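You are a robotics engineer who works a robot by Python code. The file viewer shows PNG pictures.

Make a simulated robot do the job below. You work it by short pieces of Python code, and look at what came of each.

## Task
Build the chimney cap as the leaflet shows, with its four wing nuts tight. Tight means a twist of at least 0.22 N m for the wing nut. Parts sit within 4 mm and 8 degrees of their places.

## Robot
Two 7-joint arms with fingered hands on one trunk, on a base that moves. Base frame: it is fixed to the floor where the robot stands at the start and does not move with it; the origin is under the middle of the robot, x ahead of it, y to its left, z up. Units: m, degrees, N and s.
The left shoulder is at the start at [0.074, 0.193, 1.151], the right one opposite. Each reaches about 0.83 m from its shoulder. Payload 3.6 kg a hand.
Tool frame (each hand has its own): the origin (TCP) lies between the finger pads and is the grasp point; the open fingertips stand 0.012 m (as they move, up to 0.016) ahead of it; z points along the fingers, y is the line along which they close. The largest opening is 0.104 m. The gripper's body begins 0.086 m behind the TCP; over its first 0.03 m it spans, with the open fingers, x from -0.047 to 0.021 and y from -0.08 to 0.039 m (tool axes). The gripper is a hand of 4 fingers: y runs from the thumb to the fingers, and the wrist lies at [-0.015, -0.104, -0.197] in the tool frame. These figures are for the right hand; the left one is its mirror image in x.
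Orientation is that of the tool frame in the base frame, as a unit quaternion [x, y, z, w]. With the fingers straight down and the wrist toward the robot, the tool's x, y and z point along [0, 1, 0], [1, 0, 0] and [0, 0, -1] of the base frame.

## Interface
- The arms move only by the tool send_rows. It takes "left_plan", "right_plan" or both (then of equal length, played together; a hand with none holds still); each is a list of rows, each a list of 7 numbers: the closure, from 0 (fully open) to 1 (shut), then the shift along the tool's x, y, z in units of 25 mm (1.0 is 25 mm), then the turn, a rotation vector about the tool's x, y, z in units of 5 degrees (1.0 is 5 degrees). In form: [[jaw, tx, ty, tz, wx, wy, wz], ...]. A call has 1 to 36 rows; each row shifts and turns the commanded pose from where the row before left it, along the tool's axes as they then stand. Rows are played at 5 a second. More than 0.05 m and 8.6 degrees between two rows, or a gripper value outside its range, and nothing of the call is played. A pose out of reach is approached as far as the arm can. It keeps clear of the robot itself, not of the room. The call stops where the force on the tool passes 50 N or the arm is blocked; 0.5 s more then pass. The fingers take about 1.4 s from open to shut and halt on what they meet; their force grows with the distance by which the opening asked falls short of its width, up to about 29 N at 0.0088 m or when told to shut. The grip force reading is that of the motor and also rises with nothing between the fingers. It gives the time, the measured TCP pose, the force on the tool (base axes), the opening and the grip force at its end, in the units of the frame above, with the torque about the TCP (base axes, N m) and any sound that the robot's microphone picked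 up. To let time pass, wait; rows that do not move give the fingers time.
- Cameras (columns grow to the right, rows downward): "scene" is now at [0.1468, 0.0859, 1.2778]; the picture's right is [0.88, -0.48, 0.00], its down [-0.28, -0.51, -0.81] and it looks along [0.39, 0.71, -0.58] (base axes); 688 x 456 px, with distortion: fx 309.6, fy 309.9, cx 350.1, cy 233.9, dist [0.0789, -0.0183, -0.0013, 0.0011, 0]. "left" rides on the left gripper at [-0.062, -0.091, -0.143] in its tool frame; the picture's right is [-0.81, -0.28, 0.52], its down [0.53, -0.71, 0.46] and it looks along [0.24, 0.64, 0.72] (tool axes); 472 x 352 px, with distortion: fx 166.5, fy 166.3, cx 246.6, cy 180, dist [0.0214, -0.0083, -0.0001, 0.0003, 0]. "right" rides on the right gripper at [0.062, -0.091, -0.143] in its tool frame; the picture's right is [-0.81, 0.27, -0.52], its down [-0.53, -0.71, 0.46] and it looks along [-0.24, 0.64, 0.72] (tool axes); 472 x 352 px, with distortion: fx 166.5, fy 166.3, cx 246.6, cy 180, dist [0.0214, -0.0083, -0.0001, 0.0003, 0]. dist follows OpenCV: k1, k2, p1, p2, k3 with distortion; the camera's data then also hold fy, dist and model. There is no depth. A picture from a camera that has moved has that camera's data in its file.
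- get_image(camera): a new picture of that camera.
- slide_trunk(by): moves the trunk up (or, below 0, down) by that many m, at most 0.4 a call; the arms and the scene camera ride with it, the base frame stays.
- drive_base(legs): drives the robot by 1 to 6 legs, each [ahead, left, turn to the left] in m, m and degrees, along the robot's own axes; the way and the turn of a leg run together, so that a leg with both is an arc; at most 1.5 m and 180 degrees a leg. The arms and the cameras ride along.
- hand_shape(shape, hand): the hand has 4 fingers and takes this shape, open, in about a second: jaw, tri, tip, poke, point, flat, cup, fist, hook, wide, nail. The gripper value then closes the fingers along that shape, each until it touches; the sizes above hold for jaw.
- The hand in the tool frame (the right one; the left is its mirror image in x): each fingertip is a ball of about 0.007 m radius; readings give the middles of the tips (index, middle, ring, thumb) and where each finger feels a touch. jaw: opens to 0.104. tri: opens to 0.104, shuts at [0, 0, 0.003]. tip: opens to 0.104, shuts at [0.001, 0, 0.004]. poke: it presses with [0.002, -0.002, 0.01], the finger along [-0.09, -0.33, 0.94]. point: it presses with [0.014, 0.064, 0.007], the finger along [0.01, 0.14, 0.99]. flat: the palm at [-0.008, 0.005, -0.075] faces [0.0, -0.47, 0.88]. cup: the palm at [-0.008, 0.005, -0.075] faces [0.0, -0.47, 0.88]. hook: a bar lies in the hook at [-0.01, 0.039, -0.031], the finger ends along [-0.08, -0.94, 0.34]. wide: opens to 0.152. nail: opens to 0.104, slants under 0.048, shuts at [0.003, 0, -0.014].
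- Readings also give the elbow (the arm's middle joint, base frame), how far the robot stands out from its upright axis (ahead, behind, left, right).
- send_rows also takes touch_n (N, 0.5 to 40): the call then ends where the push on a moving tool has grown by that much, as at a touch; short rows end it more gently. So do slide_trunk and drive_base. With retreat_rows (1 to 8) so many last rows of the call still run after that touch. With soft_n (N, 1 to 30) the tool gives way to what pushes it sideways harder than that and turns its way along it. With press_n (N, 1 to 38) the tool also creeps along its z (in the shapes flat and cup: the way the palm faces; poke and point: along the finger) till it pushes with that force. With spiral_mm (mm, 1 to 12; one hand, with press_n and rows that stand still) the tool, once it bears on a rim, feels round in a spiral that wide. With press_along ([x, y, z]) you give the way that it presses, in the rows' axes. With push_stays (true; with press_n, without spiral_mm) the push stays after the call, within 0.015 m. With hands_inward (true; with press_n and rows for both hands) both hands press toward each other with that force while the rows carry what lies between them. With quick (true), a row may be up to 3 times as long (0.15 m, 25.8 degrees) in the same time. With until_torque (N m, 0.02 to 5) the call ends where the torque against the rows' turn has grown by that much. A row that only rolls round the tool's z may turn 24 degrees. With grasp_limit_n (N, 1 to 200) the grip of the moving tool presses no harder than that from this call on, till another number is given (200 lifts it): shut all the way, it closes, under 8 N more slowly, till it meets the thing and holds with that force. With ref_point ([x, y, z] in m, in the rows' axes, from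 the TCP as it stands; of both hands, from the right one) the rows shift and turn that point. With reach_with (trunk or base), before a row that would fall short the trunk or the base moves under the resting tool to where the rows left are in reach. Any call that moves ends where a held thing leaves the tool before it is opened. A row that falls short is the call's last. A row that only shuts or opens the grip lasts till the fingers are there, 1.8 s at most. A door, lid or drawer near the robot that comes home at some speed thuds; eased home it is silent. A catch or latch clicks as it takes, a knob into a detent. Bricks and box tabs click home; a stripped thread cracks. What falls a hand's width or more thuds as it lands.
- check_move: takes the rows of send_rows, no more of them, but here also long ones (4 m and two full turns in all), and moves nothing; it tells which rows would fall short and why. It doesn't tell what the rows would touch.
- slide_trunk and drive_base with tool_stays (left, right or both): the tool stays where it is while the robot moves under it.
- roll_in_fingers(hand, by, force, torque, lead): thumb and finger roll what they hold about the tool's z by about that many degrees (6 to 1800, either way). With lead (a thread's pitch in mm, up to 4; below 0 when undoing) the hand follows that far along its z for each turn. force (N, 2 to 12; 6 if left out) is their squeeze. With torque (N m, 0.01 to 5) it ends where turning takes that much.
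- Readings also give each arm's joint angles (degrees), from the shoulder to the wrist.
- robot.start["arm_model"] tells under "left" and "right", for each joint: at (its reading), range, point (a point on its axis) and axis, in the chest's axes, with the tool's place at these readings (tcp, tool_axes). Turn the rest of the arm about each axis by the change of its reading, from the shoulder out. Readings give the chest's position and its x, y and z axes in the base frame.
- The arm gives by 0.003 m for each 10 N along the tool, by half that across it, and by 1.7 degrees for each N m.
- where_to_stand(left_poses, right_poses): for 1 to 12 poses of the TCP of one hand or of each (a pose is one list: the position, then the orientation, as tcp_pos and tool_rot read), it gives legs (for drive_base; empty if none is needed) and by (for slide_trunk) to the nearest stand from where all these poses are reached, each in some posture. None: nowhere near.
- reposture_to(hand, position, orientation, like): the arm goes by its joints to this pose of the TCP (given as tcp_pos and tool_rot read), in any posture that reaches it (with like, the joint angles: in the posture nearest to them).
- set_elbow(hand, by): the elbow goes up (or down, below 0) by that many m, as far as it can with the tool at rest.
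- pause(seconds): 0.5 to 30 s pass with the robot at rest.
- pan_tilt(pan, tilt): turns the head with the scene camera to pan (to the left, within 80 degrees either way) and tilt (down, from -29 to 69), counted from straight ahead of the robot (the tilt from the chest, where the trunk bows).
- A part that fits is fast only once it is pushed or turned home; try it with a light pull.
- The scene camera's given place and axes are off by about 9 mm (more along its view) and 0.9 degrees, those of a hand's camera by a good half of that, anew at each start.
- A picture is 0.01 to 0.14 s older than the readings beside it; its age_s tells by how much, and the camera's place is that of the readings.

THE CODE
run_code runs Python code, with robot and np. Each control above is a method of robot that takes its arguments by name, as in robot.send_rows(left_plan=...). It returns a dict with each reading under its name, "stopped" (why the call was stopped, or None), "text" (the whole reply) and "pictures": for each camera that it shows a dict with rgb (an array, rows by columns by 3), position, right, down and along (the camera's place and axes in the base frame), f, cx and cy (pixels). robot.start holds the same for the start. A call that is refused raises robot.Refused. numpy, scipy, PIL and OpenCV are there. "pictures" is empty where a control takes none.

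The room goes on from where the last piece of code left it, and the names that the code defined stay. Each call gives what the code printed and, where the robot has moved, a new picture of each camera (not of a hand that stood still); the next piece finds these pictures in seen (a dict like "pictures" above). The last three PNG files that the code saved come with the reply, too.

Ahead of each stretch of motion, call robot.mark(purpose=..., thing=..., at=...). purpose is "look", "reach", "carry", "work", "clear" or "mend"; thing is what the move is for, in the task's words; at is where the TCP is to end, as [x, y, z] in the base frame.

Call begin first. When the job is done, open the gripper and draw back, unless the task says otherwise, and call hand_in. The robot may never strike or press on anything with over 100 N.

Request:
begin()

```text
The code runs in /workdir/runs/start0.
clock: 0.0
left_tcp_pos: [0.2988, 0.3989, 1.1869]
left_tool_rot: [0.707, 0.707, -0.001, 0.0]
left_ft_force: [0.4, -0.7, 0.7]
left_torque: [0.0, 0.0, 0.01]
left_width: 0.1037
left_finger_force: 0.0
left_shape: jaw
left_fingertips: [[-0.0057, 0.0578, 0.0038], [0.0112, 0.0592, 0.0044], [0.0278, 0.0594, 0.0004], [-0.0002, -0.0589, 0.0027]]
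left_joint angles: [-2.5, 82.6, 94.0, 121.8, 101.3, -112.4, 26.5]
left_elbow: [0.0679, 0.5065, 1.143]
right_tcp_pos: [0.3503, 0.0565, 1.1576]
right_tool_rot: [0.707, 0.708, 0.0, 0.0]
right_ft_force: [0.1, -0.1, -0.5]
right_torque: [0.0, -0.01, 0.03]
right_width: 0.1037
right_finger_force: 0.0
right_shape: jaw
right_fingertips: [[0.0059, 0.0576, 0.0031], [-0.0111, 0.0595, 0.0043], [-0.0284, 0.0594, -0.0002], [-0.0007, -0.0592, 0.0017]]
right_joint angles: [142.8, 9.4, -66.2, 119.0, -92.0, 115.2, -73.7]
right_elbow: [0.3584, -0.2167, 1.2871]
trunk travel left (down, up): [-0.384, 0.152]
robot x, y, heading: [0.001, -0.0004, 0.3]
stands out: [0.432, 0.263, 0.568, 0.289]
chest position: [0.0563, 0.0005, 1.1604]
chest axes: [[0.8709, 0.0, -0.4914], [0.0, 1.0, 0.0], [0.4914, 0.0, 0.8709]]
head pan, tilt: [61.1, 35.5]
at 0 s; pictures: scene, right, left
```

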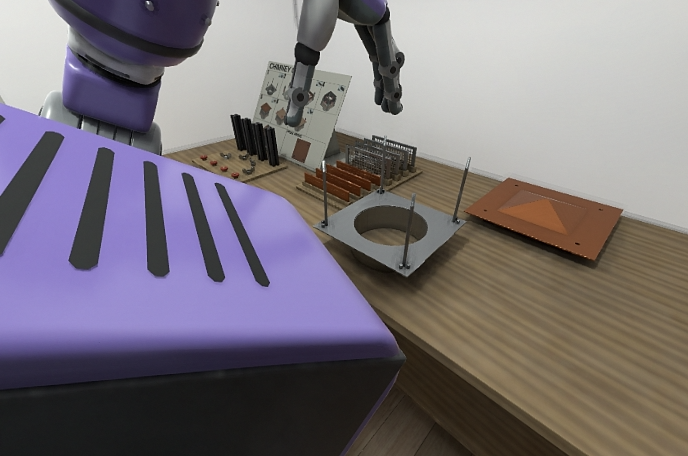

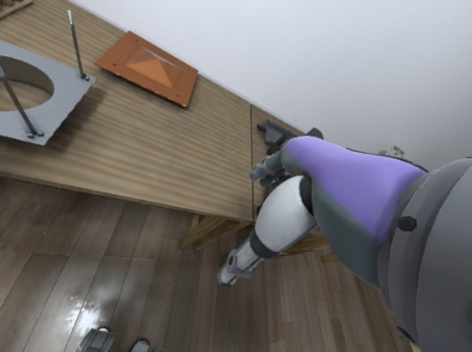

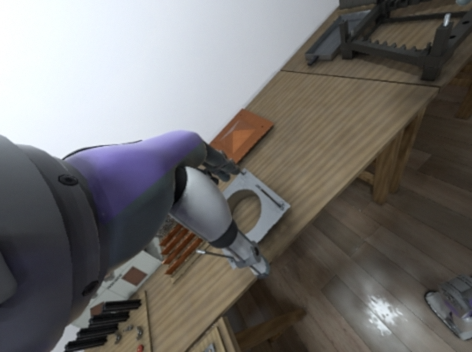

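```python
import numpy as np, cv2, json
from PIL import Image
st=robot.start
for k,v in st.items():
    if k not in('pictures',): print(k, ':', v)
for c,p in st['pictures'].items():
    print(c,{k:(v if k!='rgb' else v.shape) for k,v in p.items()})
im=st['pictures']['scene']['rgb']
Image.fromarray(im[40:300,170:640]).resize((470*3,260*3),Image.LANCZOS).save('a.png')
Image.fromarray(im[50:190,240:370]).resize((130*7,140*7),Image.LANCZOS).save('b.png')
print([m for m in dir(robot) if not m.startswith('_')])
```

```text
stopped : None
text : clock: 0.0
left_tcp_pos: [0.2988, 0.3989, 1.1869]
left_tool_rot: [0.707, 0.707, -0.001, 0.0]
left_ft_force: [0.4, -0.7, 0.7]
left_torque: [0.0, 0.0, 0.01]
left_width: 0.1037
left_finger_force: 0.0
left_shape: jaw
left_fingertips: [[-0.0057, 0.0578, 0.0038], [0.0112, 0.0592, 0.0044], [0.0278, 0.0594, 0.0004], [-0.0002, -0.0589, 0.0027]]
left_joint angles: [-2.5, 82.6, 94.0, 121.8, 101.3, -112.4, 26.5]
left_elbow: [0.0679, 0.5065, 1.143]
right_tcp_pos: [0.3503, 0.0565, 1.1576]
right_tool_rot: [0.707, 0.708, 0.0, 0.0]
right_ft_force: [0.1, -0.1, -0.5]
right_torque: [0.0, -0.01, 0.03]
right_width: 0.1037
right_finger_force: 0.0
right_shape: jaw
right_fingertips: [[0.0059, 0.0576, 0.0031], [-0.0111, 0.0595, 0.0043], [-0.0284, 0.0594, -0.0002], [-0.0007, -0.0592, 0.0017]]
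right_joint angles: [142.8, 9.4, -66.2, 119.0, -92.0, 115.2, -73.7]
right_elbow: [0.3584, -0.2167, 1.2871]
trunk travel left (down, up): [-0.384, 0.152]
robot x, y, heading: [0.001, -0.0004, 0.3]
stands out: [0.432, 0.263, 0.568, 0.289]
chest position: [0.0563, 0.0005, 1.1604]
chest axes: [[0.8709, 0.0, -0.4914], [0.0, 1.0, 0.0], [0.4914, 0.0, 0.8709]]
head pan, tilt: [61.1, 35.5]
clock : 0.0
left_tcp_pos : [0.2988, 0.3989, 1.1869]
left_tool_rot : [0.707, 0.707, -0.001, 0.0]
left_ft_force : [0.4, -0.7, 0.7]
left_torque : [0.0, 0.0, 0.01]
left_width : 0.1037
left_finger_force : 0.0
left_shape : jaw
left_fingertips : [[-0.0057, 0.0578, 0.0038], [0.0112, 0.0592, 0.0044], [0.0278, 0.0594, 0.0004], [-0.0002, -0.0589, 0.0027]]
left_joint angles : [-2.5, 82.6, 94.0, 121.8, 101.3, -112.4, 26.5]
left_elbow : [0.0679, 0.5065, 1.143]
right_tcp_pos : [0.3503, 0.0565, 1.1576]
right_tool_rot : [0.707, 0.708, 0.0, 0.0]
right_ft_force : [0.1, -0.1, -0.5]
right_torque : [0.0, -0.01, 0.03]
right_width : 0.1037
right_finger_force : 0.0
right_shape : jaw
right_fingertips : [[0.0059, 0.0576, 0.0031], [-0.0111, 0.0595, 0.0043], [-0.0284, 0.0594, -0.0002], [-0.0007, -0.0592, 0.0017]]
right_joint angles : [142.8, 9.4, -66.2, 119.0, -92.0, 115.2, -73.7]
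right_elbow : [0.3584, -0.2167, 1.2871]
trunk travel left (down, up) : [-0.384, 0.152]
robot x, y, heading : [0.001, -0.0004, 0.3]
stands out : [0.432, 0.263, 0.568, 0.289]
chest position : [0.0563, 0.0005, 1.1604]
chest axes : [[0.8709, 0.0, -0.4914], [0.0, 1.0, 0.0], [0.4914, 0.0, 0.8709]]
head pan, tilt : [61.1, 35.5]
arm_model : {'left': {'at': [-2.48, 82.57, 93.96, 121.79, 101.35, -112.44, 26.47], 'range': [[-66.0, 170.0], [-23.0, 147.0], [-147.0, 147.0], [2.0, 144.0], [-164.0, 164.0], [-115.0, 115.0], [-172.0, 172.0]], 'point': [[0.02, 0.1246, 0.0], [0.02, 0.1926, 0.0], [0.0195, 0.2854, -0.0121], [0.0175, 0.5058, -0.0114], [0.0152, 0.4943, 0.0845], [0.0114, 0.4134, 0.2629], [0.0618, 0.4134, 0.2409]], 'axis': [[0.0, -1.0, 0.0], [0.9991, 0.0, -0.0432], [0.0056, -0.9916, 0.1293], [0.9996, 0.0089, 0.0252], [0.0193, 0.4127, -0.9106], [-0.1785, -0.8948, -0.4093], [-0.9166, 0.0, 0.3998]], 'slides': [False, False, False, False, False, False, False], 'tcp': [0.1993, 0.3985, 0.1424], 'tool_axes': [[0.0003, 1.0, 0.0009], [0.8709, -0.0007, 0.4914], [0.4914, 0.0006, -0.8709]]}, 'right': {'at': [142.76, 9.44, -66.24, 119.01, -91.98, 115.16, -73.69], 'range': [[-66.0, 170.0], [-23.0, 147.0], [-147.0, 147.0], [2.0, 144.0], [-164.0, 164.0], [-115.0, 115.0], [-172.0, 172.0]], 'point': [[0.02, -0.1246, 0.0], [0.02, -0.1926, 0.0], [0.0759, -0.208, 0.0735], [0.1996, -0.2174, 0.2556], [0.1663, -0.1288, 0.275], [0.0702, 0.0414, 0.2626], [0.1206, 0.0414, 0.2406]], 'axis': [[0.0, -1.0, 0.0], [0.7961, 0.0, -0.6052], [0.597, -0.164, 0.7853], [-0.7686, -0.3975, 0.5013], [-0.4907, 0.8691, -0.0632], [-0.3837, -0.2806, -0.8798], [0.9167, -0.0007, -0.3995]], 'slides': [False, False, False, False, False, False, False], 'tcp': [0.2582, 0.0563, 0.1422], 'tool_axes': [[0.0008, 1.0, -0.0001], [0.8708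, -0.0006, 0.4917], [0.4917, -0.0005, -0.8708]]}}
scene {'position': array([0.1468, 0.0859, 1.2778]), 'right': array([ 0.8756, -0.4829,  0.    ]), 'down': array([-0.2806, -0.5088, -0.8138]), 'along': array([ 0.393 ,  0.7126, -0.5811]), 'f': 309.6, 'cx': 350.1, 'cy': 233.9, 'fy': 309.9, 'dist': array([ 0.0789, -0.0183, -0.0013,  0.0011,  0.    ]), 'model': 'radial', 'age_s': 0.069, 'rgb': (456, 688, 3)}
right {'position': array([0.2604, 0.1174, 1.3018]), 'right': array([ 0.2738, -0.8105,  0.5178]), 'down': array([-0.7133, -0.5323, -0.4561]), 'along': array([ 0.6453, -0.2444, -0.7238]), 'f': 166.5, 'cx': 246.6, 'cy': 180.0, 'fy': 166.3, 'dist': array([ 0.0214, -0.0083, -0.0001,  0.0003,  0.    ]), 'model': 'radial', 'age_s': 0.073, 'rgb': (352, 472, 3)}
left {'position': array([0.2096, 0.3351, 1.33  ]), 'right': array([-0.2765, -0.8102, -0.5169]), 'down': array([-0.7125,  0.5338, -0.4554]), 'along': array([ 0.6448,  0.2424, -0.7248]), 'f': 166.5, 'cx': 246.6, 'cy': 180.0, 'fy': 166.3, 'dist': array([ 0.0214, -0.0083, -0.0001,  0.0003,  0.    ]), 'model': 'radial', 'age_s': 0.067, 'rgb': (352, 472, 3)}
['Refused', 'start']
at 0 s; pictures: a.png, b.png
```

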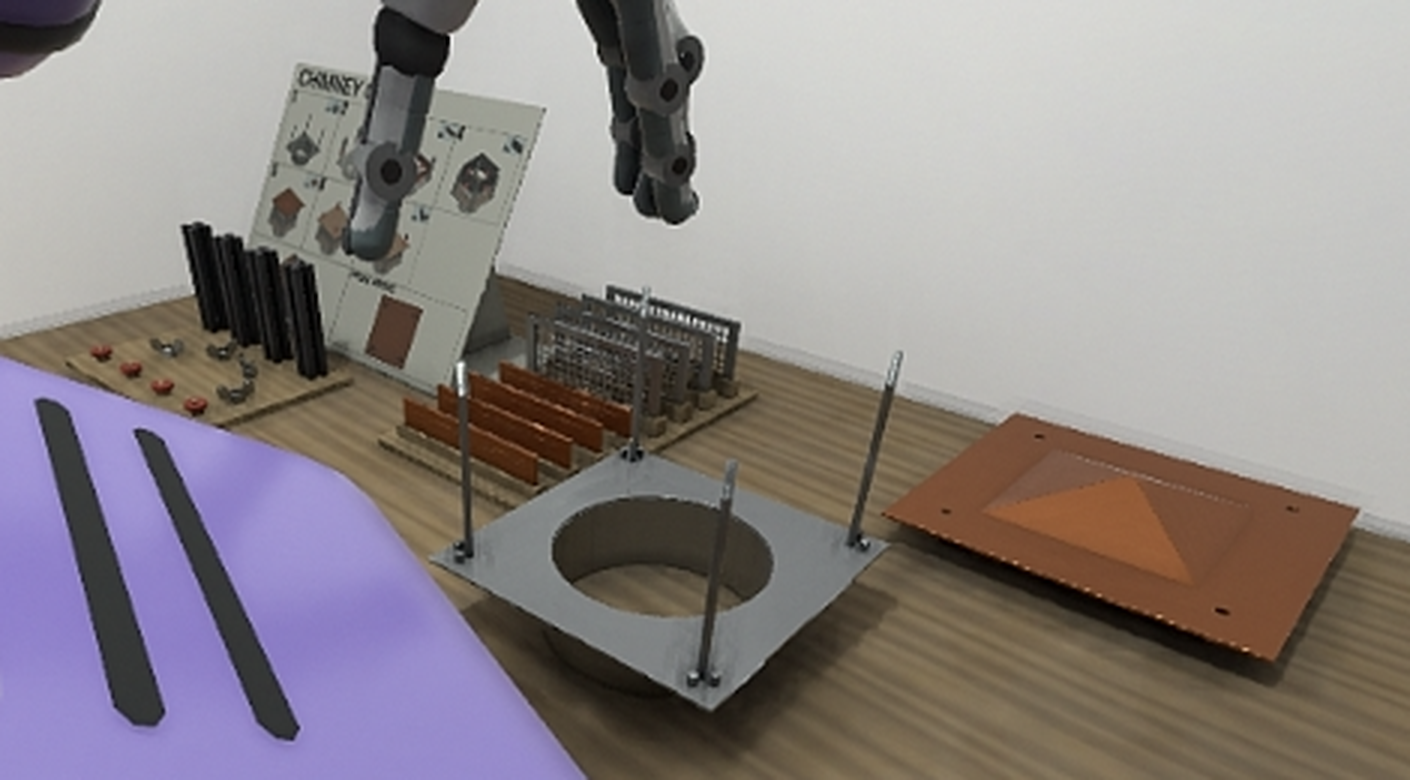

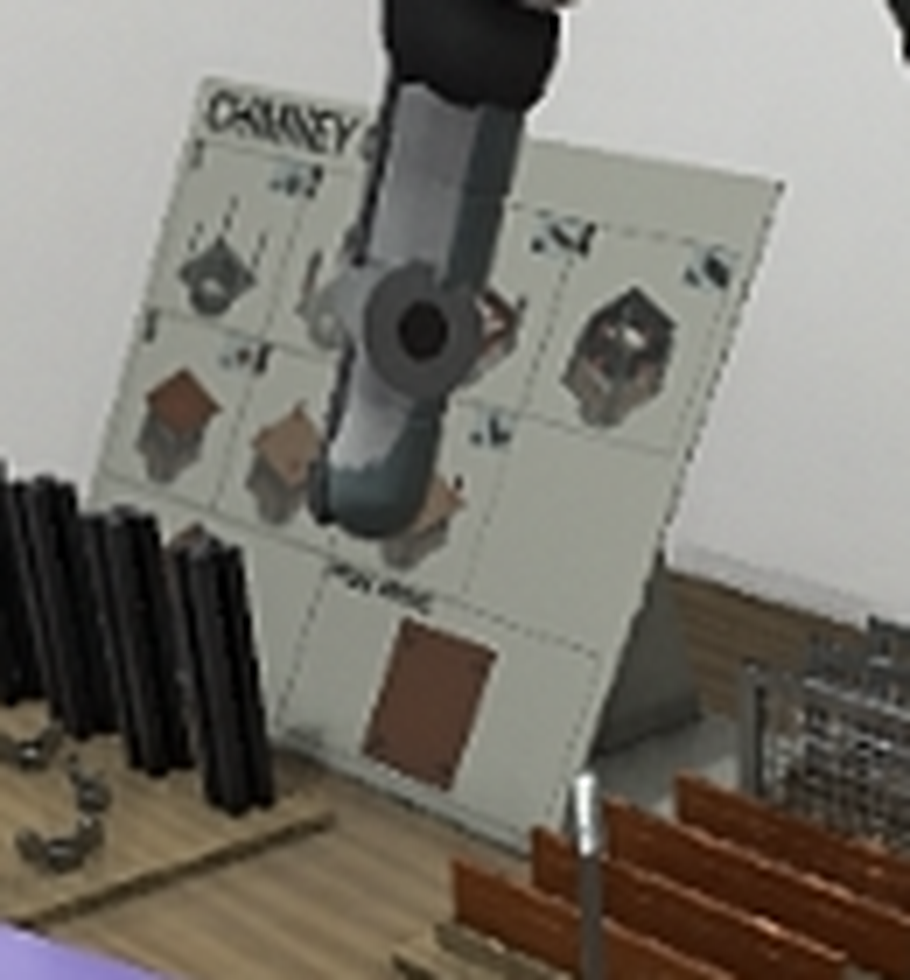

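```python
from scipy.spatial.transform import Rotation as Rot
from scipy.optimize import least_squares
np.set_printoptions(precision=4,suppress=True,linewidth=150)
def Kd(p):
    return np.array([[p['f'],0,p['cx']],[0,p.get('fy',p['f']),p['cy']],[0,0,1.]]),np.array(p['dist'],float)
def Rc(p):
    M=np.array([p['right'],p['down'],p['along']],float).T
    U,_,Vt=np.linalg.svd(M); return U@Vt
def ray(p,uv):
    K,d=Kd(p)
    x=cv2.undistortPointsIter(np.array([[uv]],float),K,d,None,None,(3,50,1e-9))[0,0]
    v=Rc(p)@np.array([x[0],x[1],1.]); return np.array(p['position'],float),v/np.linalg.norm(v)
def proj(p,P):
    P=np.atleast_2d(np.array(P,float)); K,d=Kd(p)
    X=(P-np.array(p['position']))@Rc(p)
    uv,_=cv2.projectPoints(X,np.zeros(3),np.zeros(3),K,d)
    uv=uv[:,0]
    return uv[0] if len(uv)==1 else uv
def onz(p,uv,z):
    o,v=ray(p,uv); return o+v*(z-o[2])/v[2]
def tri(*obs):
    A=np.zeros((3,3));b=np.zeros(3)
    for p,uv in obs:
        o,v=ray(p,uv);M=np.eye(3)-np.outer(v,v);A+=M;b+=M@o
    X=np.linalg.solve(A,b)
    return X,[np.round(proj(p,X)-np.array(uv),1) for p,uv in obs]
from PIL import ImageDraw
def crop(p,x0,y0,x1,y1,s,name,pts=None,grid=True,gamma=1.0,lines=None):
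    im=p['rgb'] if isinstance(p,dict) else p
    x0=max(0,int(x0));y0=max(0,int(y0));x1=min(im.shape[1],int(x1));y1=min(im.shape[0],int(y1))
    a=im[y0:y1,x0:x1]
    if gamma!=1: a=(255*(a/255.)**gamma).astype(np.uint8)
    I=Image.fromarray(a).resize(((x1-x0)*s,(y1-y0)*s),Image.BICUBIC)
    D=ImageDraw.Draw(I)
    if grid:
        stp=10 if s>=5 else (20 if s>=3 else 50)
        for x in range((x0//stp+1)*stp,x1,stp):
            X=(x-x0+.5)*s; D.line([X,0,X,8],fill=(255,255,0)); D.text((X+2,8),str(x),fill=(255,255,0))
        for y in range((y0//stp+1)*stp,y1,stp):
            Y=(y-y0+.5)*s; D.line([0,Y,8,Y],fill=(255,255,0)); D.text((10,Y-5),str(y),fill=(255,255,0))
    if pts is not None:
        for u,v in np.atleast_2d(pts):
            X=(u-x0+.5)*s;Y=(v-y0+.5)*s; D.ellipse([X-2,Y-2,X+2,Y+2],outline=(0,255,0))
    if lines is not None:
        for L in lines:
            D.line([((u-x0+.5)*s,(v-y0+.5)*s) for u,v in L],fill=(0,255,255))
    I.save(name); return I
S0=st['pictures']
crop(S0['scene'],300,120,640,290,4,'a.png')
crop(S0['right'],0,0,220,160,6,'b.png')
crop(S0['left'],40,90,320,352,4,'c.png')
```

```text
at 0 s; pictures: a.png, b.png, c.png
```

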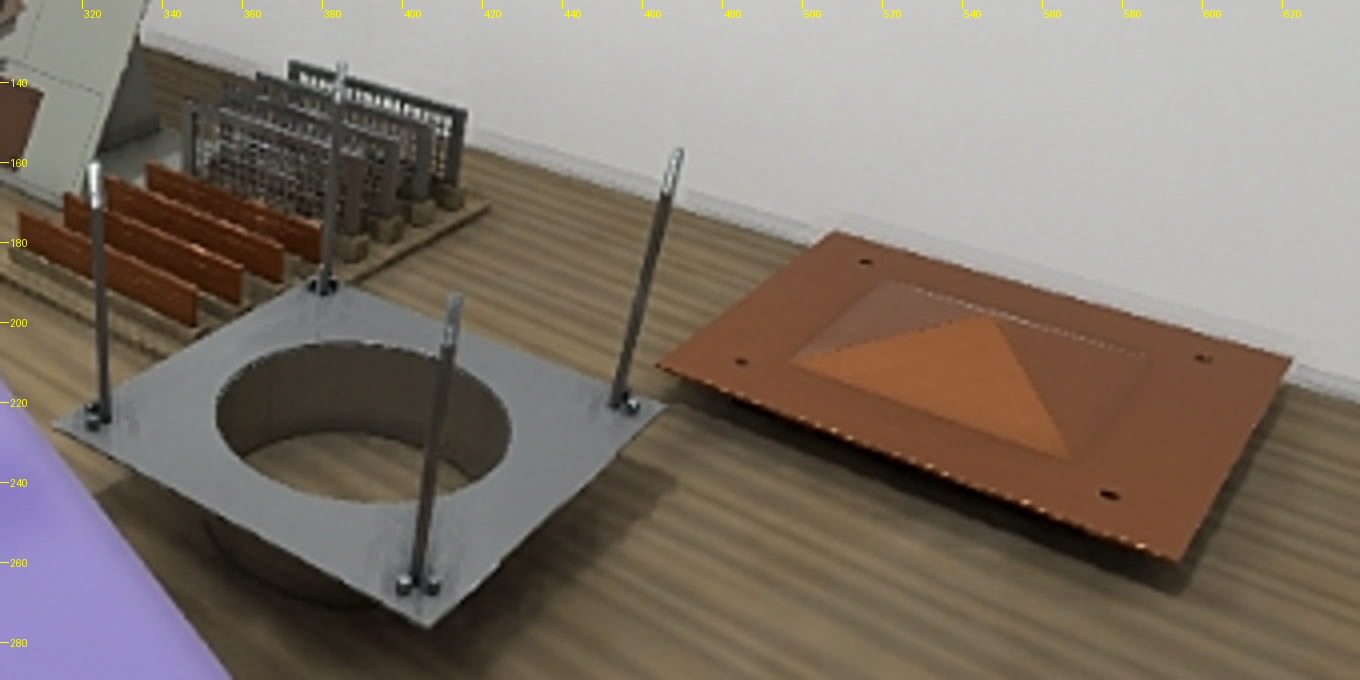

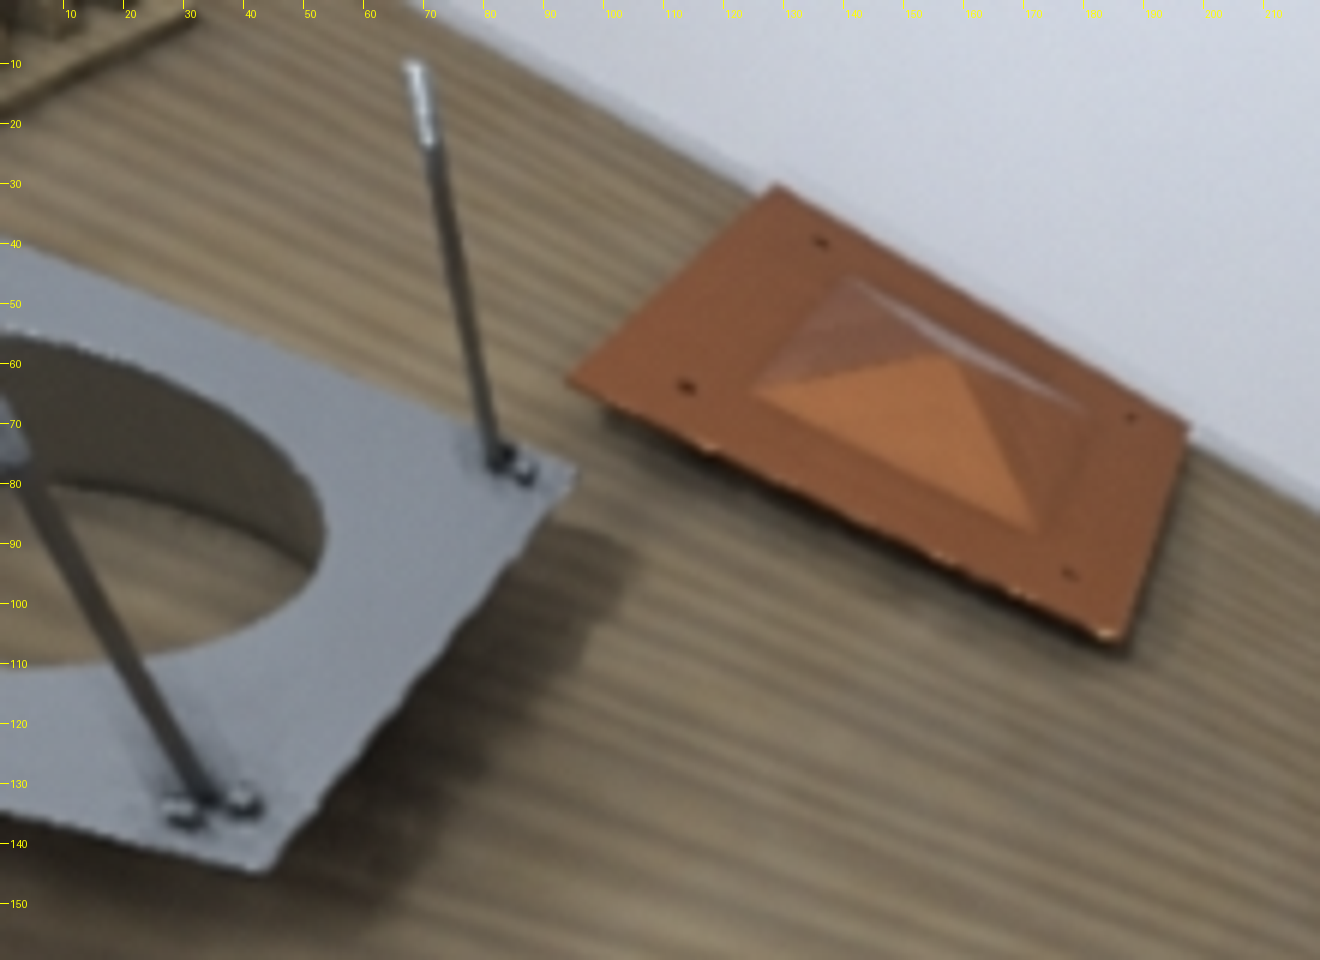

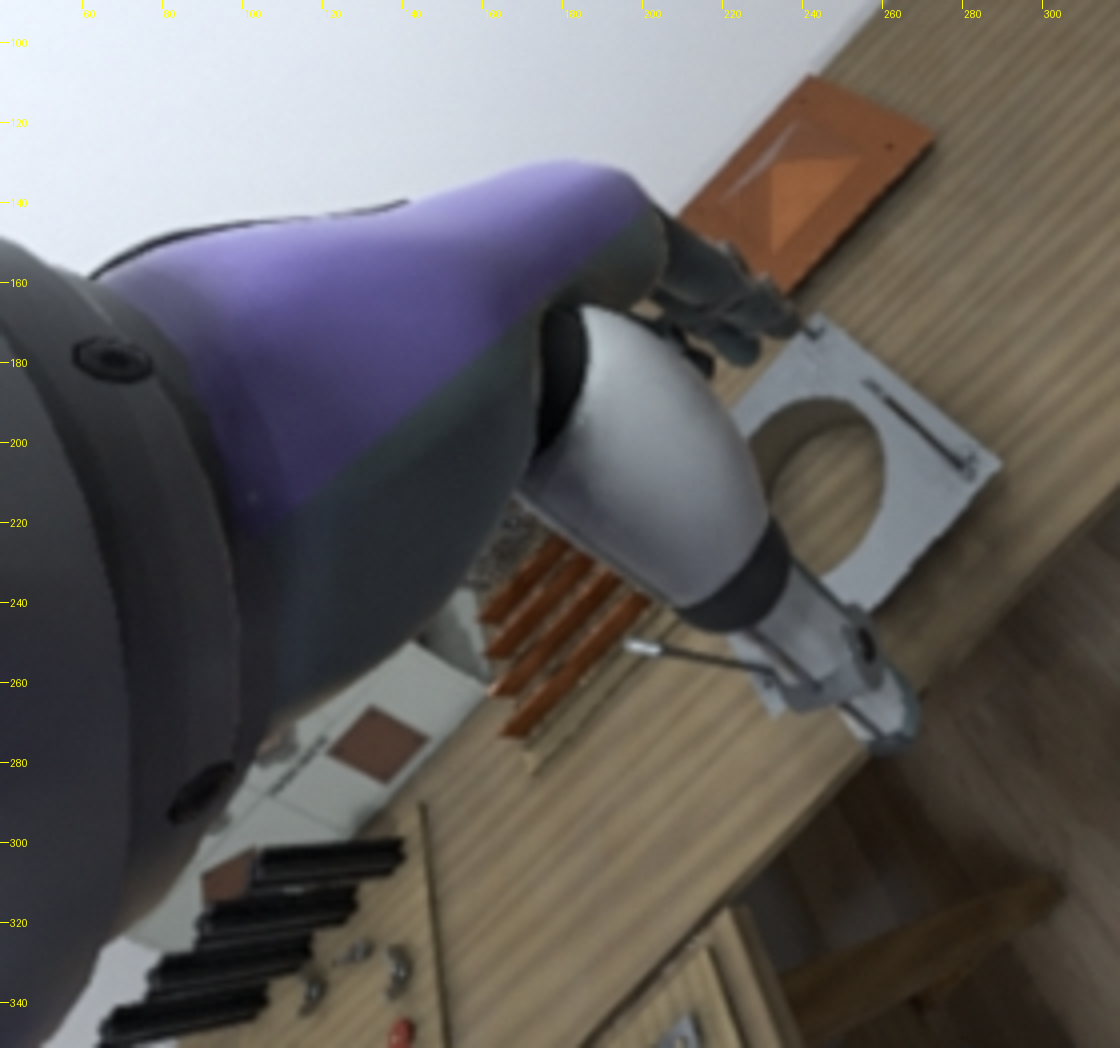

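```python
s,r,l=S0['scene'],S0['right'],S0['left']
print('base near',tri((s,(406.3,276)),(r,(43.3,144.5)),(l,(290,205.5))))
print('base right',tri((s,(466,221)),(r,(95.7,78)),(l,(244,167.5))))
print('base left',tri((s,(312.5,226)),(l,(233,268.5))))
print('rod right top',tri((s,(469.3,157)),(r,(68.3,10))))
print('rod left top',tri((s,(323,160.5)),(l,(196.5,251))))
print('rod near top',tri((s,(413,193)),(l,(255.5,185))))
print('roof nr',tri((s,(595,259.5)),(r,(185.5,106)),(l,(273,123))))
print('roof fr',tri((s,(623,209)),(r,(197.8,70.5)),(l,(242,108))))
print('roof nl',tri((s,(463.5,210.8)),(r,(94,62.7))))
print('roof fl',tri((s,(508.5,177)),(r,(129,30))))
print('roof apex',tri((s,(547.5,198)),(r,(158,58.3))))
print('tray corner',tri((s,(287.3,167)),(l,(145,290))))
print('tray2 corner',tri((s,(422,171)),(r,(32,2.5))))
print('leaflet corner',tri((s,(319,172)),(l,(161,262))))
print('post base',tri((s,(274,165)),(l,(140,303))))
print('post top',tri((s,(269.5,128)),(l,(104,305))))
for uv in [(340,269),(400,330),(560,456),(688,232),(420,157),(170,152)]:
    print(uv,onz(s,uv,0.82))
```

```text
base near (array([0.4141, 0.383 , 0.9114]), [array([-3. ,  0.2]), array([ 3.6, -3.3]), array([1.8, 0.8])])
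base right (array([0.6296, 0.4623, 0.9121]), [array([-3.4, -0.9]), array([ 3.8, -2.1]), array([1.7, 1.2])])
base left (array([0.3424, 0.6065, 0.9057]), [array([ 0.2, -0. ]), array([0. , 0.2])])
rod right top (array([0.5382, 0.4122, 1.0908]), [array([-1.4, -1.9]), array([2.7, 3. ])])
rod left top (array([0.3674, 0.5952, 1.0508]), [array([-1.1,  0.4]), array([-0. , -1.1])])
rod near top (array([0.4357, 0.4135, 1.0491]), [array([-1.4,  0.8]), array([-0.3, -1.1])])
roof nr (array([0.7941, 0.2861, 0.8717]), [array([-5.7, -1.9]), array([ 3. , -0.7]), array([1.1, 1. ])])
roof fr (array([1.0422, 0.3644, 0.874 ]), [array([-4.2, -2. ]), array([ 2.6, -0.4]), array([1.1, 1.4])])
roof nl (array([0.6459, 0.4833, 0.9233]), [array([-1.4, -1.5]), array([1.9, 1.7])])
roof fl (array([0.8374, 0.5323, 0.9395]), [array([-1.7, -1.9]), array([1.8, 2.3])])
roof apex (array([0.7857, 0.4038, 0.9558]), [array([-2.6, -2.2]), array([1.9, 2.1])])
tray corner (array([0.4503, 1.0907, 0.8331]), [array([ 0.3, -0. ]), array([-0. ,  0.3])])
tray2 corner (array([0.6924, 0.6787, 0.9297]), [array([-0.6, -1. ]), array([1.4, 1.5])])
leaflet corner (array([0.5296, 1.0029, 0.8318]), [array([-0.4,  0.1]), array([ 0. , -0.3])])
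post base (array([0.404 , 1.0848, 0.8519]), [array([ 0.4, -0. ]), array([-0.1,  0.4])])
post top (array([0.4107, 1.0973, 0.9698]), [array([ 0.1, -0. ]), array([-0.1,  0.2])])
(340, 269) [0.373 0.542 0.82 ]
(400, 330) [0.3927 0.3497 0.82  ]
(560, 456) [0.455  0.1086 0.82  ]
(688, 232) [1.1701 0.2607 0.82  ]
(420, 157) [0.9366 0.9622 0.82  ]
(170, 152) [0.1085 1.4601 0.82  ]
at 0 s; pictures: none, as the robot has not moved
```

```python
crop(S0['left'],0,0,472,352,3,'a.png',gamma=0.7)
crop(S0['right'],0,0,472,352,3,'b.png',gamma=0.7)
for uv in [(440,87),(330,200),(265,265),(222,315),(187,350),(222,316),(240,350),(205,326),(280,70)]:
    print(uv,onz(l,uv,0.83))
for uv in [(0,177),(100,195),(252,221),(251,105),(70,0)]:
    print(uv,onz(r,uv,0.83))
```

```text
(440, 87) [ 0.5479 -0.1246  0.83  ]
(330, 200) [0.413  0.2882 0.83  ]
(265, 265) [0.334  0.5447 0.83  ]
(222, 315) [0.2652 0.7242 0.83  ]
(187, 350) [0.2214 0.868  0.83  ]
(222, 316) [0.263  0.7247 0.83  ]
(240, 350) [0.1824 0.6843 0.83  ]
(205, 326) [0.2574 0.7916 0.83  ]
(280, 70) [1.209  0.0811 0.83  ]
(0, 177) [0.3417 0.4233 0.83  ]
(100, 195) [0.3936 0.2781 0.83  ]
(252, 221) [ 0.5359 -0.1139  0.83  ]
(251, 105) [1.1686 0.0925 0.83  ]
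(70, 0) [0.9407 0.8341 0.83  ]
at 0 s; pictures: a.png, b.png
```

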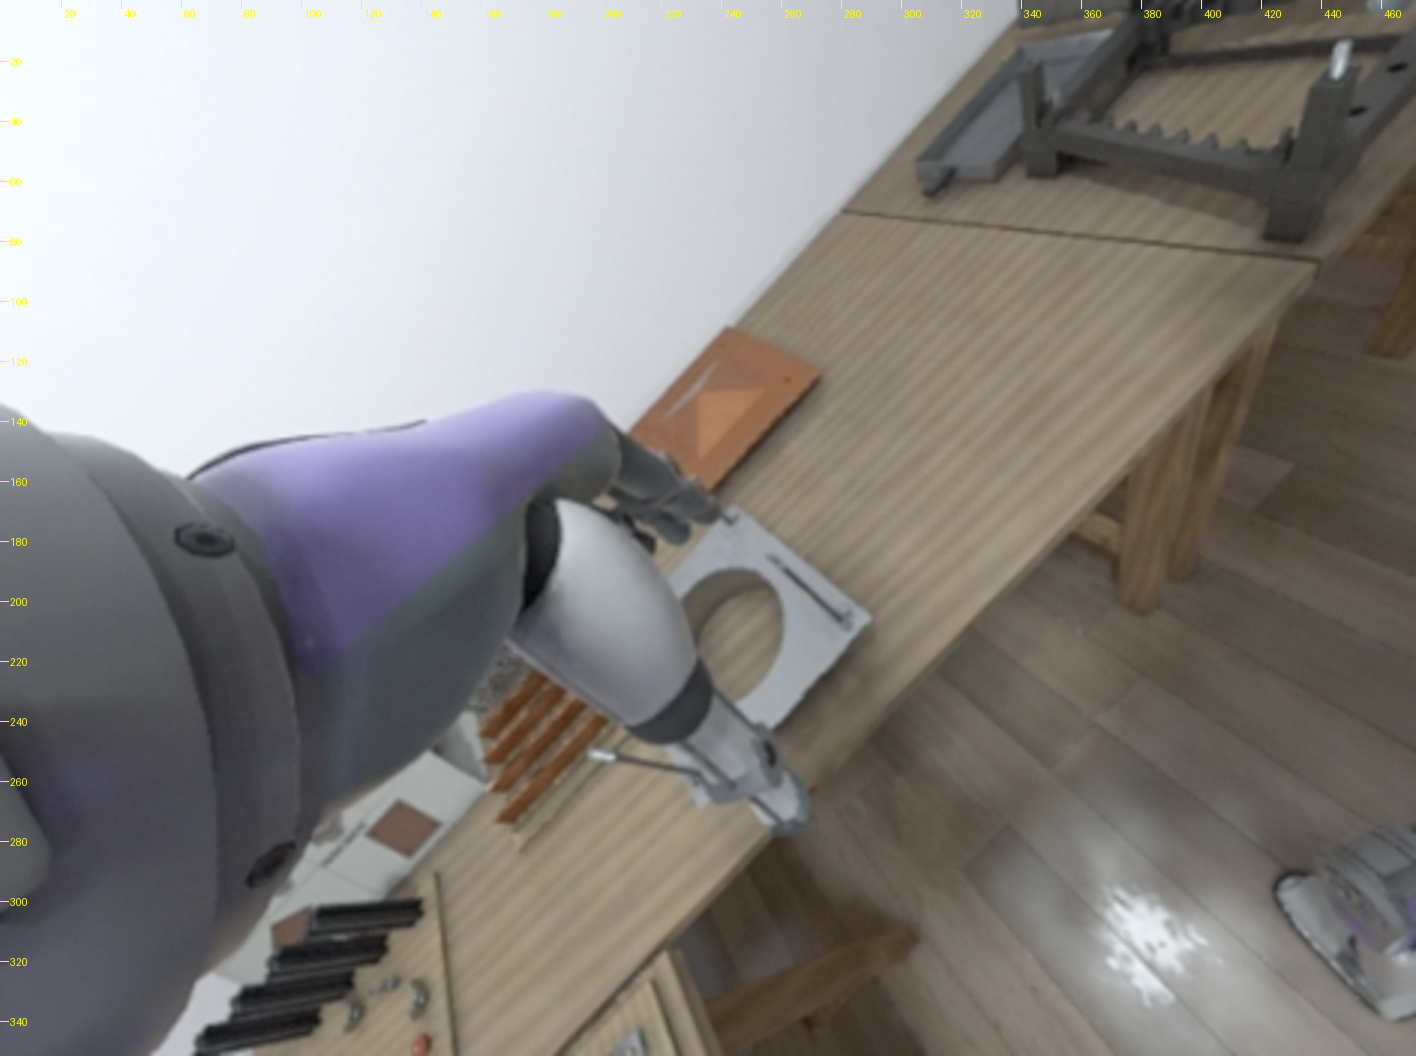

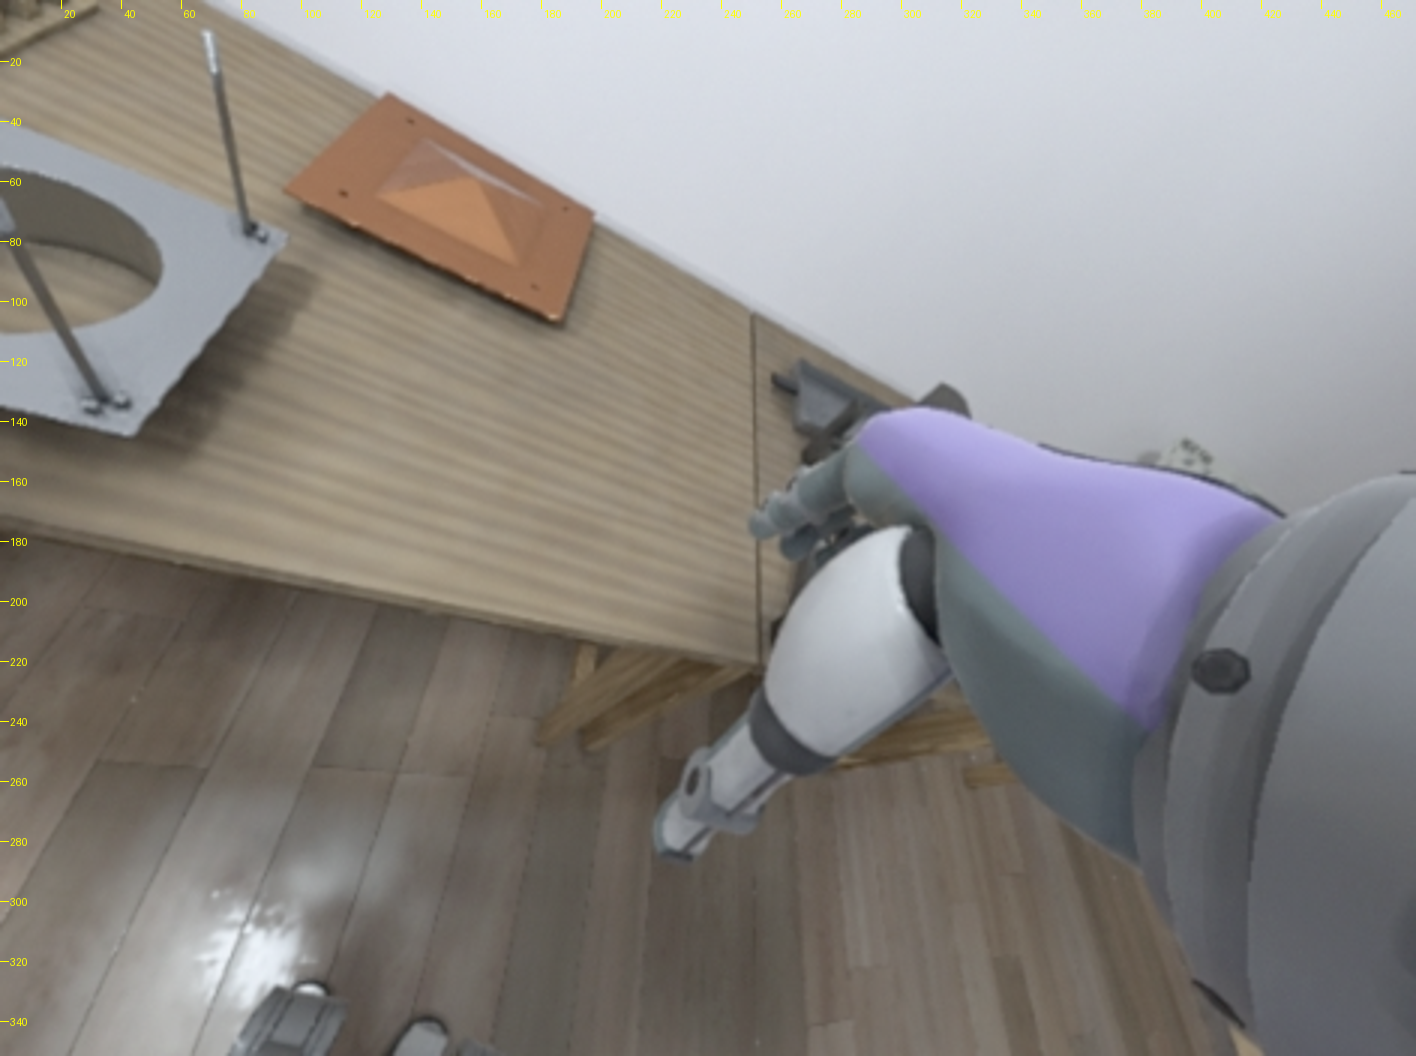

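```python
import time
th=np.radians(18.3);U=np.array([np.cos(th),np.sin(th),0]);W=np.array([-np.sin(th),np.cos(th),0]);Z=np.array([0,0,1.])
def uw(P): P=np.array(P); return np.array([P@U,P@W,P[2]])
def fromuw(u,w,z): return U*u+W*w+Z*z
for uv in [(103,328),(143,340)]: print('toe',onz(r,uv,0.05))
print('toe',onz(l,(426,295),0.03))
print('side leg',uw(onz(l,(305,312),0.0)),uw(onz(l,(270,343),0.0)))
print('bench leg',uw(onz(l,(380,204),0.0)),uw(onz(l,(395,192),0.0)))
for n,uv,z in [('post1',(274,165),.84),('post2',(262,159),.84),('post3',(251,154),.84),('post4',(241,149),.84),('wash',(235.5,175),.845),('wash4',(203.5,157.5),.845),('nut',(248,171),.845),('nut',(225,156),.845),('leafL',(280,158),.83),('leafR',(319,172),.83),('slat1L',(305,181),.845),('slat1R',(348,200),.845),('mesh4R',(413,170),.845)]:
    print(n,uw(onz(s,uv,z)))
def Rdown(yaw,pitch=0):
    # fingers down, tool y along heading yaw (deg); pitch tilts the fingers forward
    R0=np.array([[0,1,0],[1,0,0],[0,0,-1.]]).T
    return Rot.from_euler('z',yaw,degrees=True).as_matrix()@Rot.from_euler('y',-pitch,degrees=True).as_matrix()@R0
def pose(p,R): return list(map(float,p))+list(map(float,Rot.from_matrix(R).as_quat()))
L=[pose(fromuw(.72,.9,.97),Rdown(63)),pose(fromuw(.72,1.1,.97),Rdown(63)),pose(fromuw(.53,.45,1.17),Rdown(18)),pose(fromuw(.73,.25,1.17),Rdown(0))]
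print(robot.where_to_stand(left_poses=L)['text'])
```

```text
toe [0.0886 0.1001 0.05  ]
toe [ 0.0904 -0.0963  0.05  ]
toe [0.0987 0.1266 0.03  ]
side leg [0.4199 0.6367 0.    ] [0.4377 0.9406 0.    ]
bench leg [ 0.5327 -0.2008  0.    ] [ 0.5203 -0.3191  0.    ]
post1 [0.7385 0.928  0.84  ]
post2 [0.7408 1.0029 0.84  ]
post3 [0.7403 1.0722 0.84  ]
post4 [0.7423 1.1431 0.84  ]
wash [0.5988 0.94   0.845 ]
wash4 [0.5984 1.1486 0.845 ]
nut [0.6434 0.9384 0.845 ]
nut [0.6581 1.109  0.845 ]
leafL [0.8057 0.9855 0.83  ]
leafR [0.8217 0.7886 0.83  ]
slat1L [0.7242 0.7458 0.845 ]
slat1R [0.7281 0.5642 0.845 ]
mesh4R [1.0235 0.5429 0.845 ]
legs: None
by: None
at 0 s; pictures: scene
```

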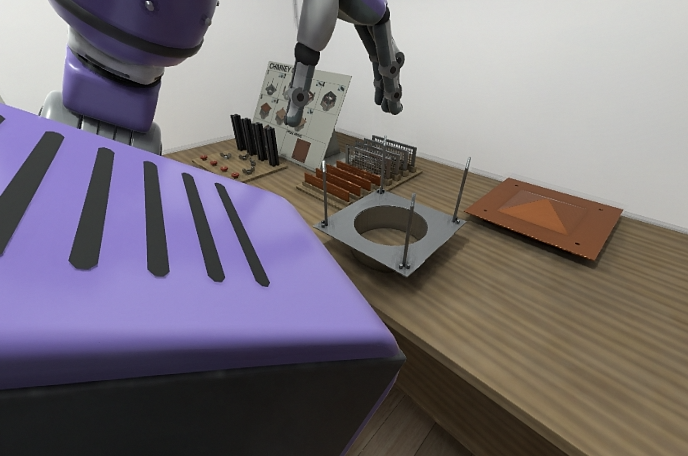

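```python
LOG=[]
def brief(r,keys=('clock','stopped')):
    out=[f"t={r.get('clock')} stopped={r.get('stopped')}"]
    for h in('left','right'):
        if h+'_tcp_pos' in r:
            out.append(f"{h}: uw={uw(r[h+'_tcp_pos'])} F={r[h+'_ft_force']} T={r[h+'_torque']} w={r[h+'_width']} ff={r[h+'_finger_force']} q={r.get(h+'_joint angles')}")
    print('\n'.join(out))
def arc(cur,tgt,hd):
    x,y,h=cur; t=np.radians(hd-h); h=np.radians(h)
    d=np.array([[np.cos(h),np.sin(h)],[-np.sin(h),np.cos(h)]])@(np.array(tgt[:2])-[x,y])
    if abs(t)>1e-4:
        V=np.array([[np.sin(t),-(1-np.cos(t))],[1-np.cos(t),np.sin(t)]])/t
        d=np.linalg.solve(V,d)
    return [float(d[0]),float(d[1]),float(np.degrees(t))]
leg=arc(st['robot x, y, heading'],fromuw(0.19,0.32,0),18.3);print(leg)
robot.mark(purpose='reach',thing='chimney cap parts on the bench',at=[0.238,0.836,1.187])
R=robot.drive_base(legs=[leg]);print(R['text'])
robot.mark(purpose='look',thing='leaflet and parts',at=R['left_tcp_pos'])
R=robot.pan_tilt(pan=15,tilt=10);print(R['text'])
```

```text
[0.13724323601859567, 0.34776753680309885, 18.0]
clock: 3.7
left_tcp_pos: [0.2491, 0.8269, 1.1884]
left_tool_rot: [0.591, 0.807, 0.001, -0.001]
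left_ft_force: [-0.5, -0.2, 0.6]
left_torque: [0.05, -0.02, -0.01]
left_width: 0.1037
left_finger_force: 0.1
left_shape: jaw
left_fingertips: [[-0.0057, 0.0578, 0.0038], [0.0112, 0.0592, 0.0044], [0.0278, 0.0594, 0.0004], [-0.0002, -0.0589, 0.0027]]
left_joint angles: [-2.5, 82.6, 94.0, 121.8, 101.4, -112.4, 26.5]
left_elbow: [-0.0051, 0.8597, 1.1425]
right_tcp_pos: [0.4007, 0.5175, 1.1574]
right_tool_rot: [0.591, 0.806, -0.001, 0.0]
right_ft_force: [-0.1, -0.9, 0.2]
right_torque: [0.01, 0.02, -0.02]
right_width: 0.1037
right_finger_force: 0.1
right_shape: jaw
right_fingertips: [[0.0059, 0.0576, 0.0031], [-0.0111, 0.0595, 0.0043], [-0.0284, 0.0594, -0.0002], [-0.0007, -0.0592, 0.0017]]
right_joint angles: [142.8, 9.4, -66.2, 119.0, -92.0, 115.2, -73.7]
right_elbow: [0.487, 0.2571, 1.2877]
trunk travel left (down, up): [-0.384, 0.152]
robot x, y, heading: [0.0835, 0.3597, 17.5]
stands out: [0.431, 0.263, 0.567, 0.29]
chest position: [0.1365, 0.3731, 1.1615]
chest axes: [[0.8306, 0.2625, -0.4911], [-0.301, 0.9536, 0.0006], [0.4685, 0.1473, 0.8711]]
head pan, tilt: [61.1, 35.5]
clock: 5.5
left_tcp_pos: [0.2487, 0.8279, 1.1866]
left_tool_rot: [0.591, 0.807, 0.0, -0.001]
left_ft_force: [-0.2, -0.1, -0.2]
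left_torque: [-0.01, 0.0, 0.02]
left_width: 0.1037
left_finger_force: 0.0
left_shape: jaw
left_fingertips: [[-0.0057, 0.0578, 0.0038], [0.0112, 0.0592, 0.0044], [0.0278, 0.0594, 0.0004], [-0.0002, -0.0589, 0.0027]]
left_joint angles: [-2.5, 82.6, 94.0, 121.8, 101.3, -112.4, 26.5]
left_elbow: [-0.0051, 0.8597, 1.1425]
right_tcp_pos: [0.4008, 0.5169, 1.158]
right_tool_rot: [0.591, 0.806, -0.001, 0.0]
right_ft_force: [0.1, 0.1, 0.3]
right_torque: [0.0, -0.02, 0.0]
right_width: 0.1037
right_finger_force: 0.0
right_shape: jaw
right_fingertips: [[0.0059, 0.0576, 0.0031], [-0.0111, 0.0595, 0.0043], [-0.0284, 0.0594, -0.0002], [-0.0007, -0.0592, 0.0017]]
right_joint angles: [142.8, 9.4, -66.2, 119.0, -92.0, 115.2, -73.7]
right_elbow: [0.4856, 0.2591, 1.283]
trunk travel left (down, up): [-0.384, 0.152]
robot x, y, heading: [0.0835, 0.36, 17.5]
stands out: [0.432, 0.263, 0.568, 0.289]
chest position: [0.1362, 0.376, 1.1605]
chest axes: [[0.8305, 0.2622, -0.4914], [-0.3011, 0.9536, 0.0], [0.4686, 0.1479, 0.8709]]
head pan, tilt: [15.0, 10.1]
at 6 s; pictures: scene, right, left
```

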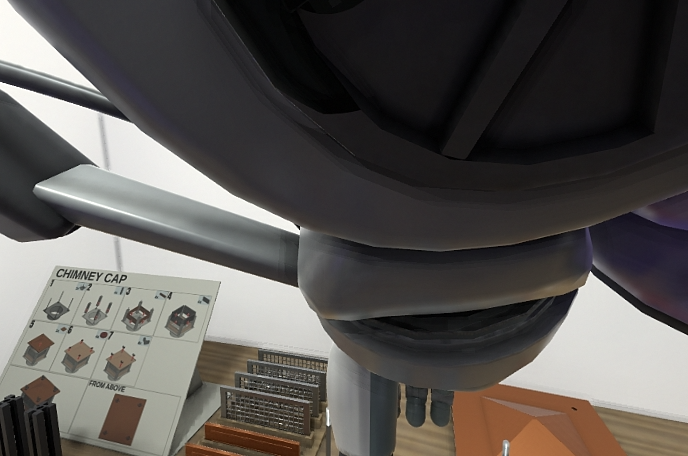

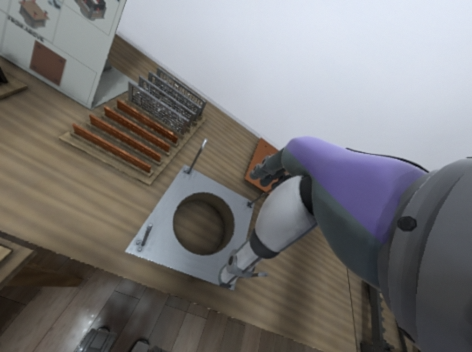

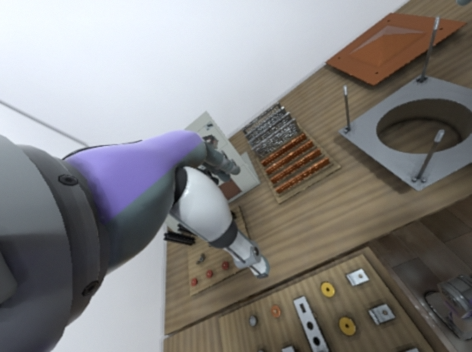

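```python
def grab(cam,n=8):
    ps=[robot.get_image(camera=cam)['pictures'][cam] for i in range(n)]
    p=dict(ps[-1]); p['f32']=np.mean([q['rgb'].astype(np.float32) for q in ps],0); p['rgb']=np.clip(p['f32']+.5,0,255).astype(np.uint8)
    for k in('position','right','down','along'): p[k]=np.mean([q[k] for q in ps],0)
    return p
S1={c:grab(c) for c in('scene','left','right')}
print({k:v for k,v in S1['scene'].items() if k not in('rgb','f32')})
crop(S1['scene'],0,260,230,456,6,'a.png',grid=False)
crop(S1['right'],0,0,280,300,4,'b.png')
crop(S1['left'],150,0,472,352,3,'c.png')
```

```text
{'position': array([0.2666, 0.4446, 1.3239]), 'right': array([ 0.5376, -0.8432,  0.    ]), 'down': array([-0.1473, -0.0939, -0.9846]), 'along': array([ 0.8302,  0.5293, -0.1747]), 'f': 309.6, 'cx': 350.1, 'cy': 233.9, 'fy': 309.9, 'dist': array([ 0.0789, -0.0183, -0.0013,  0.0011,  0.    ]), 'model': 'radial', 'age_s': 0.088}
at 6 s; pictures: a.png, b.png, c.png
```

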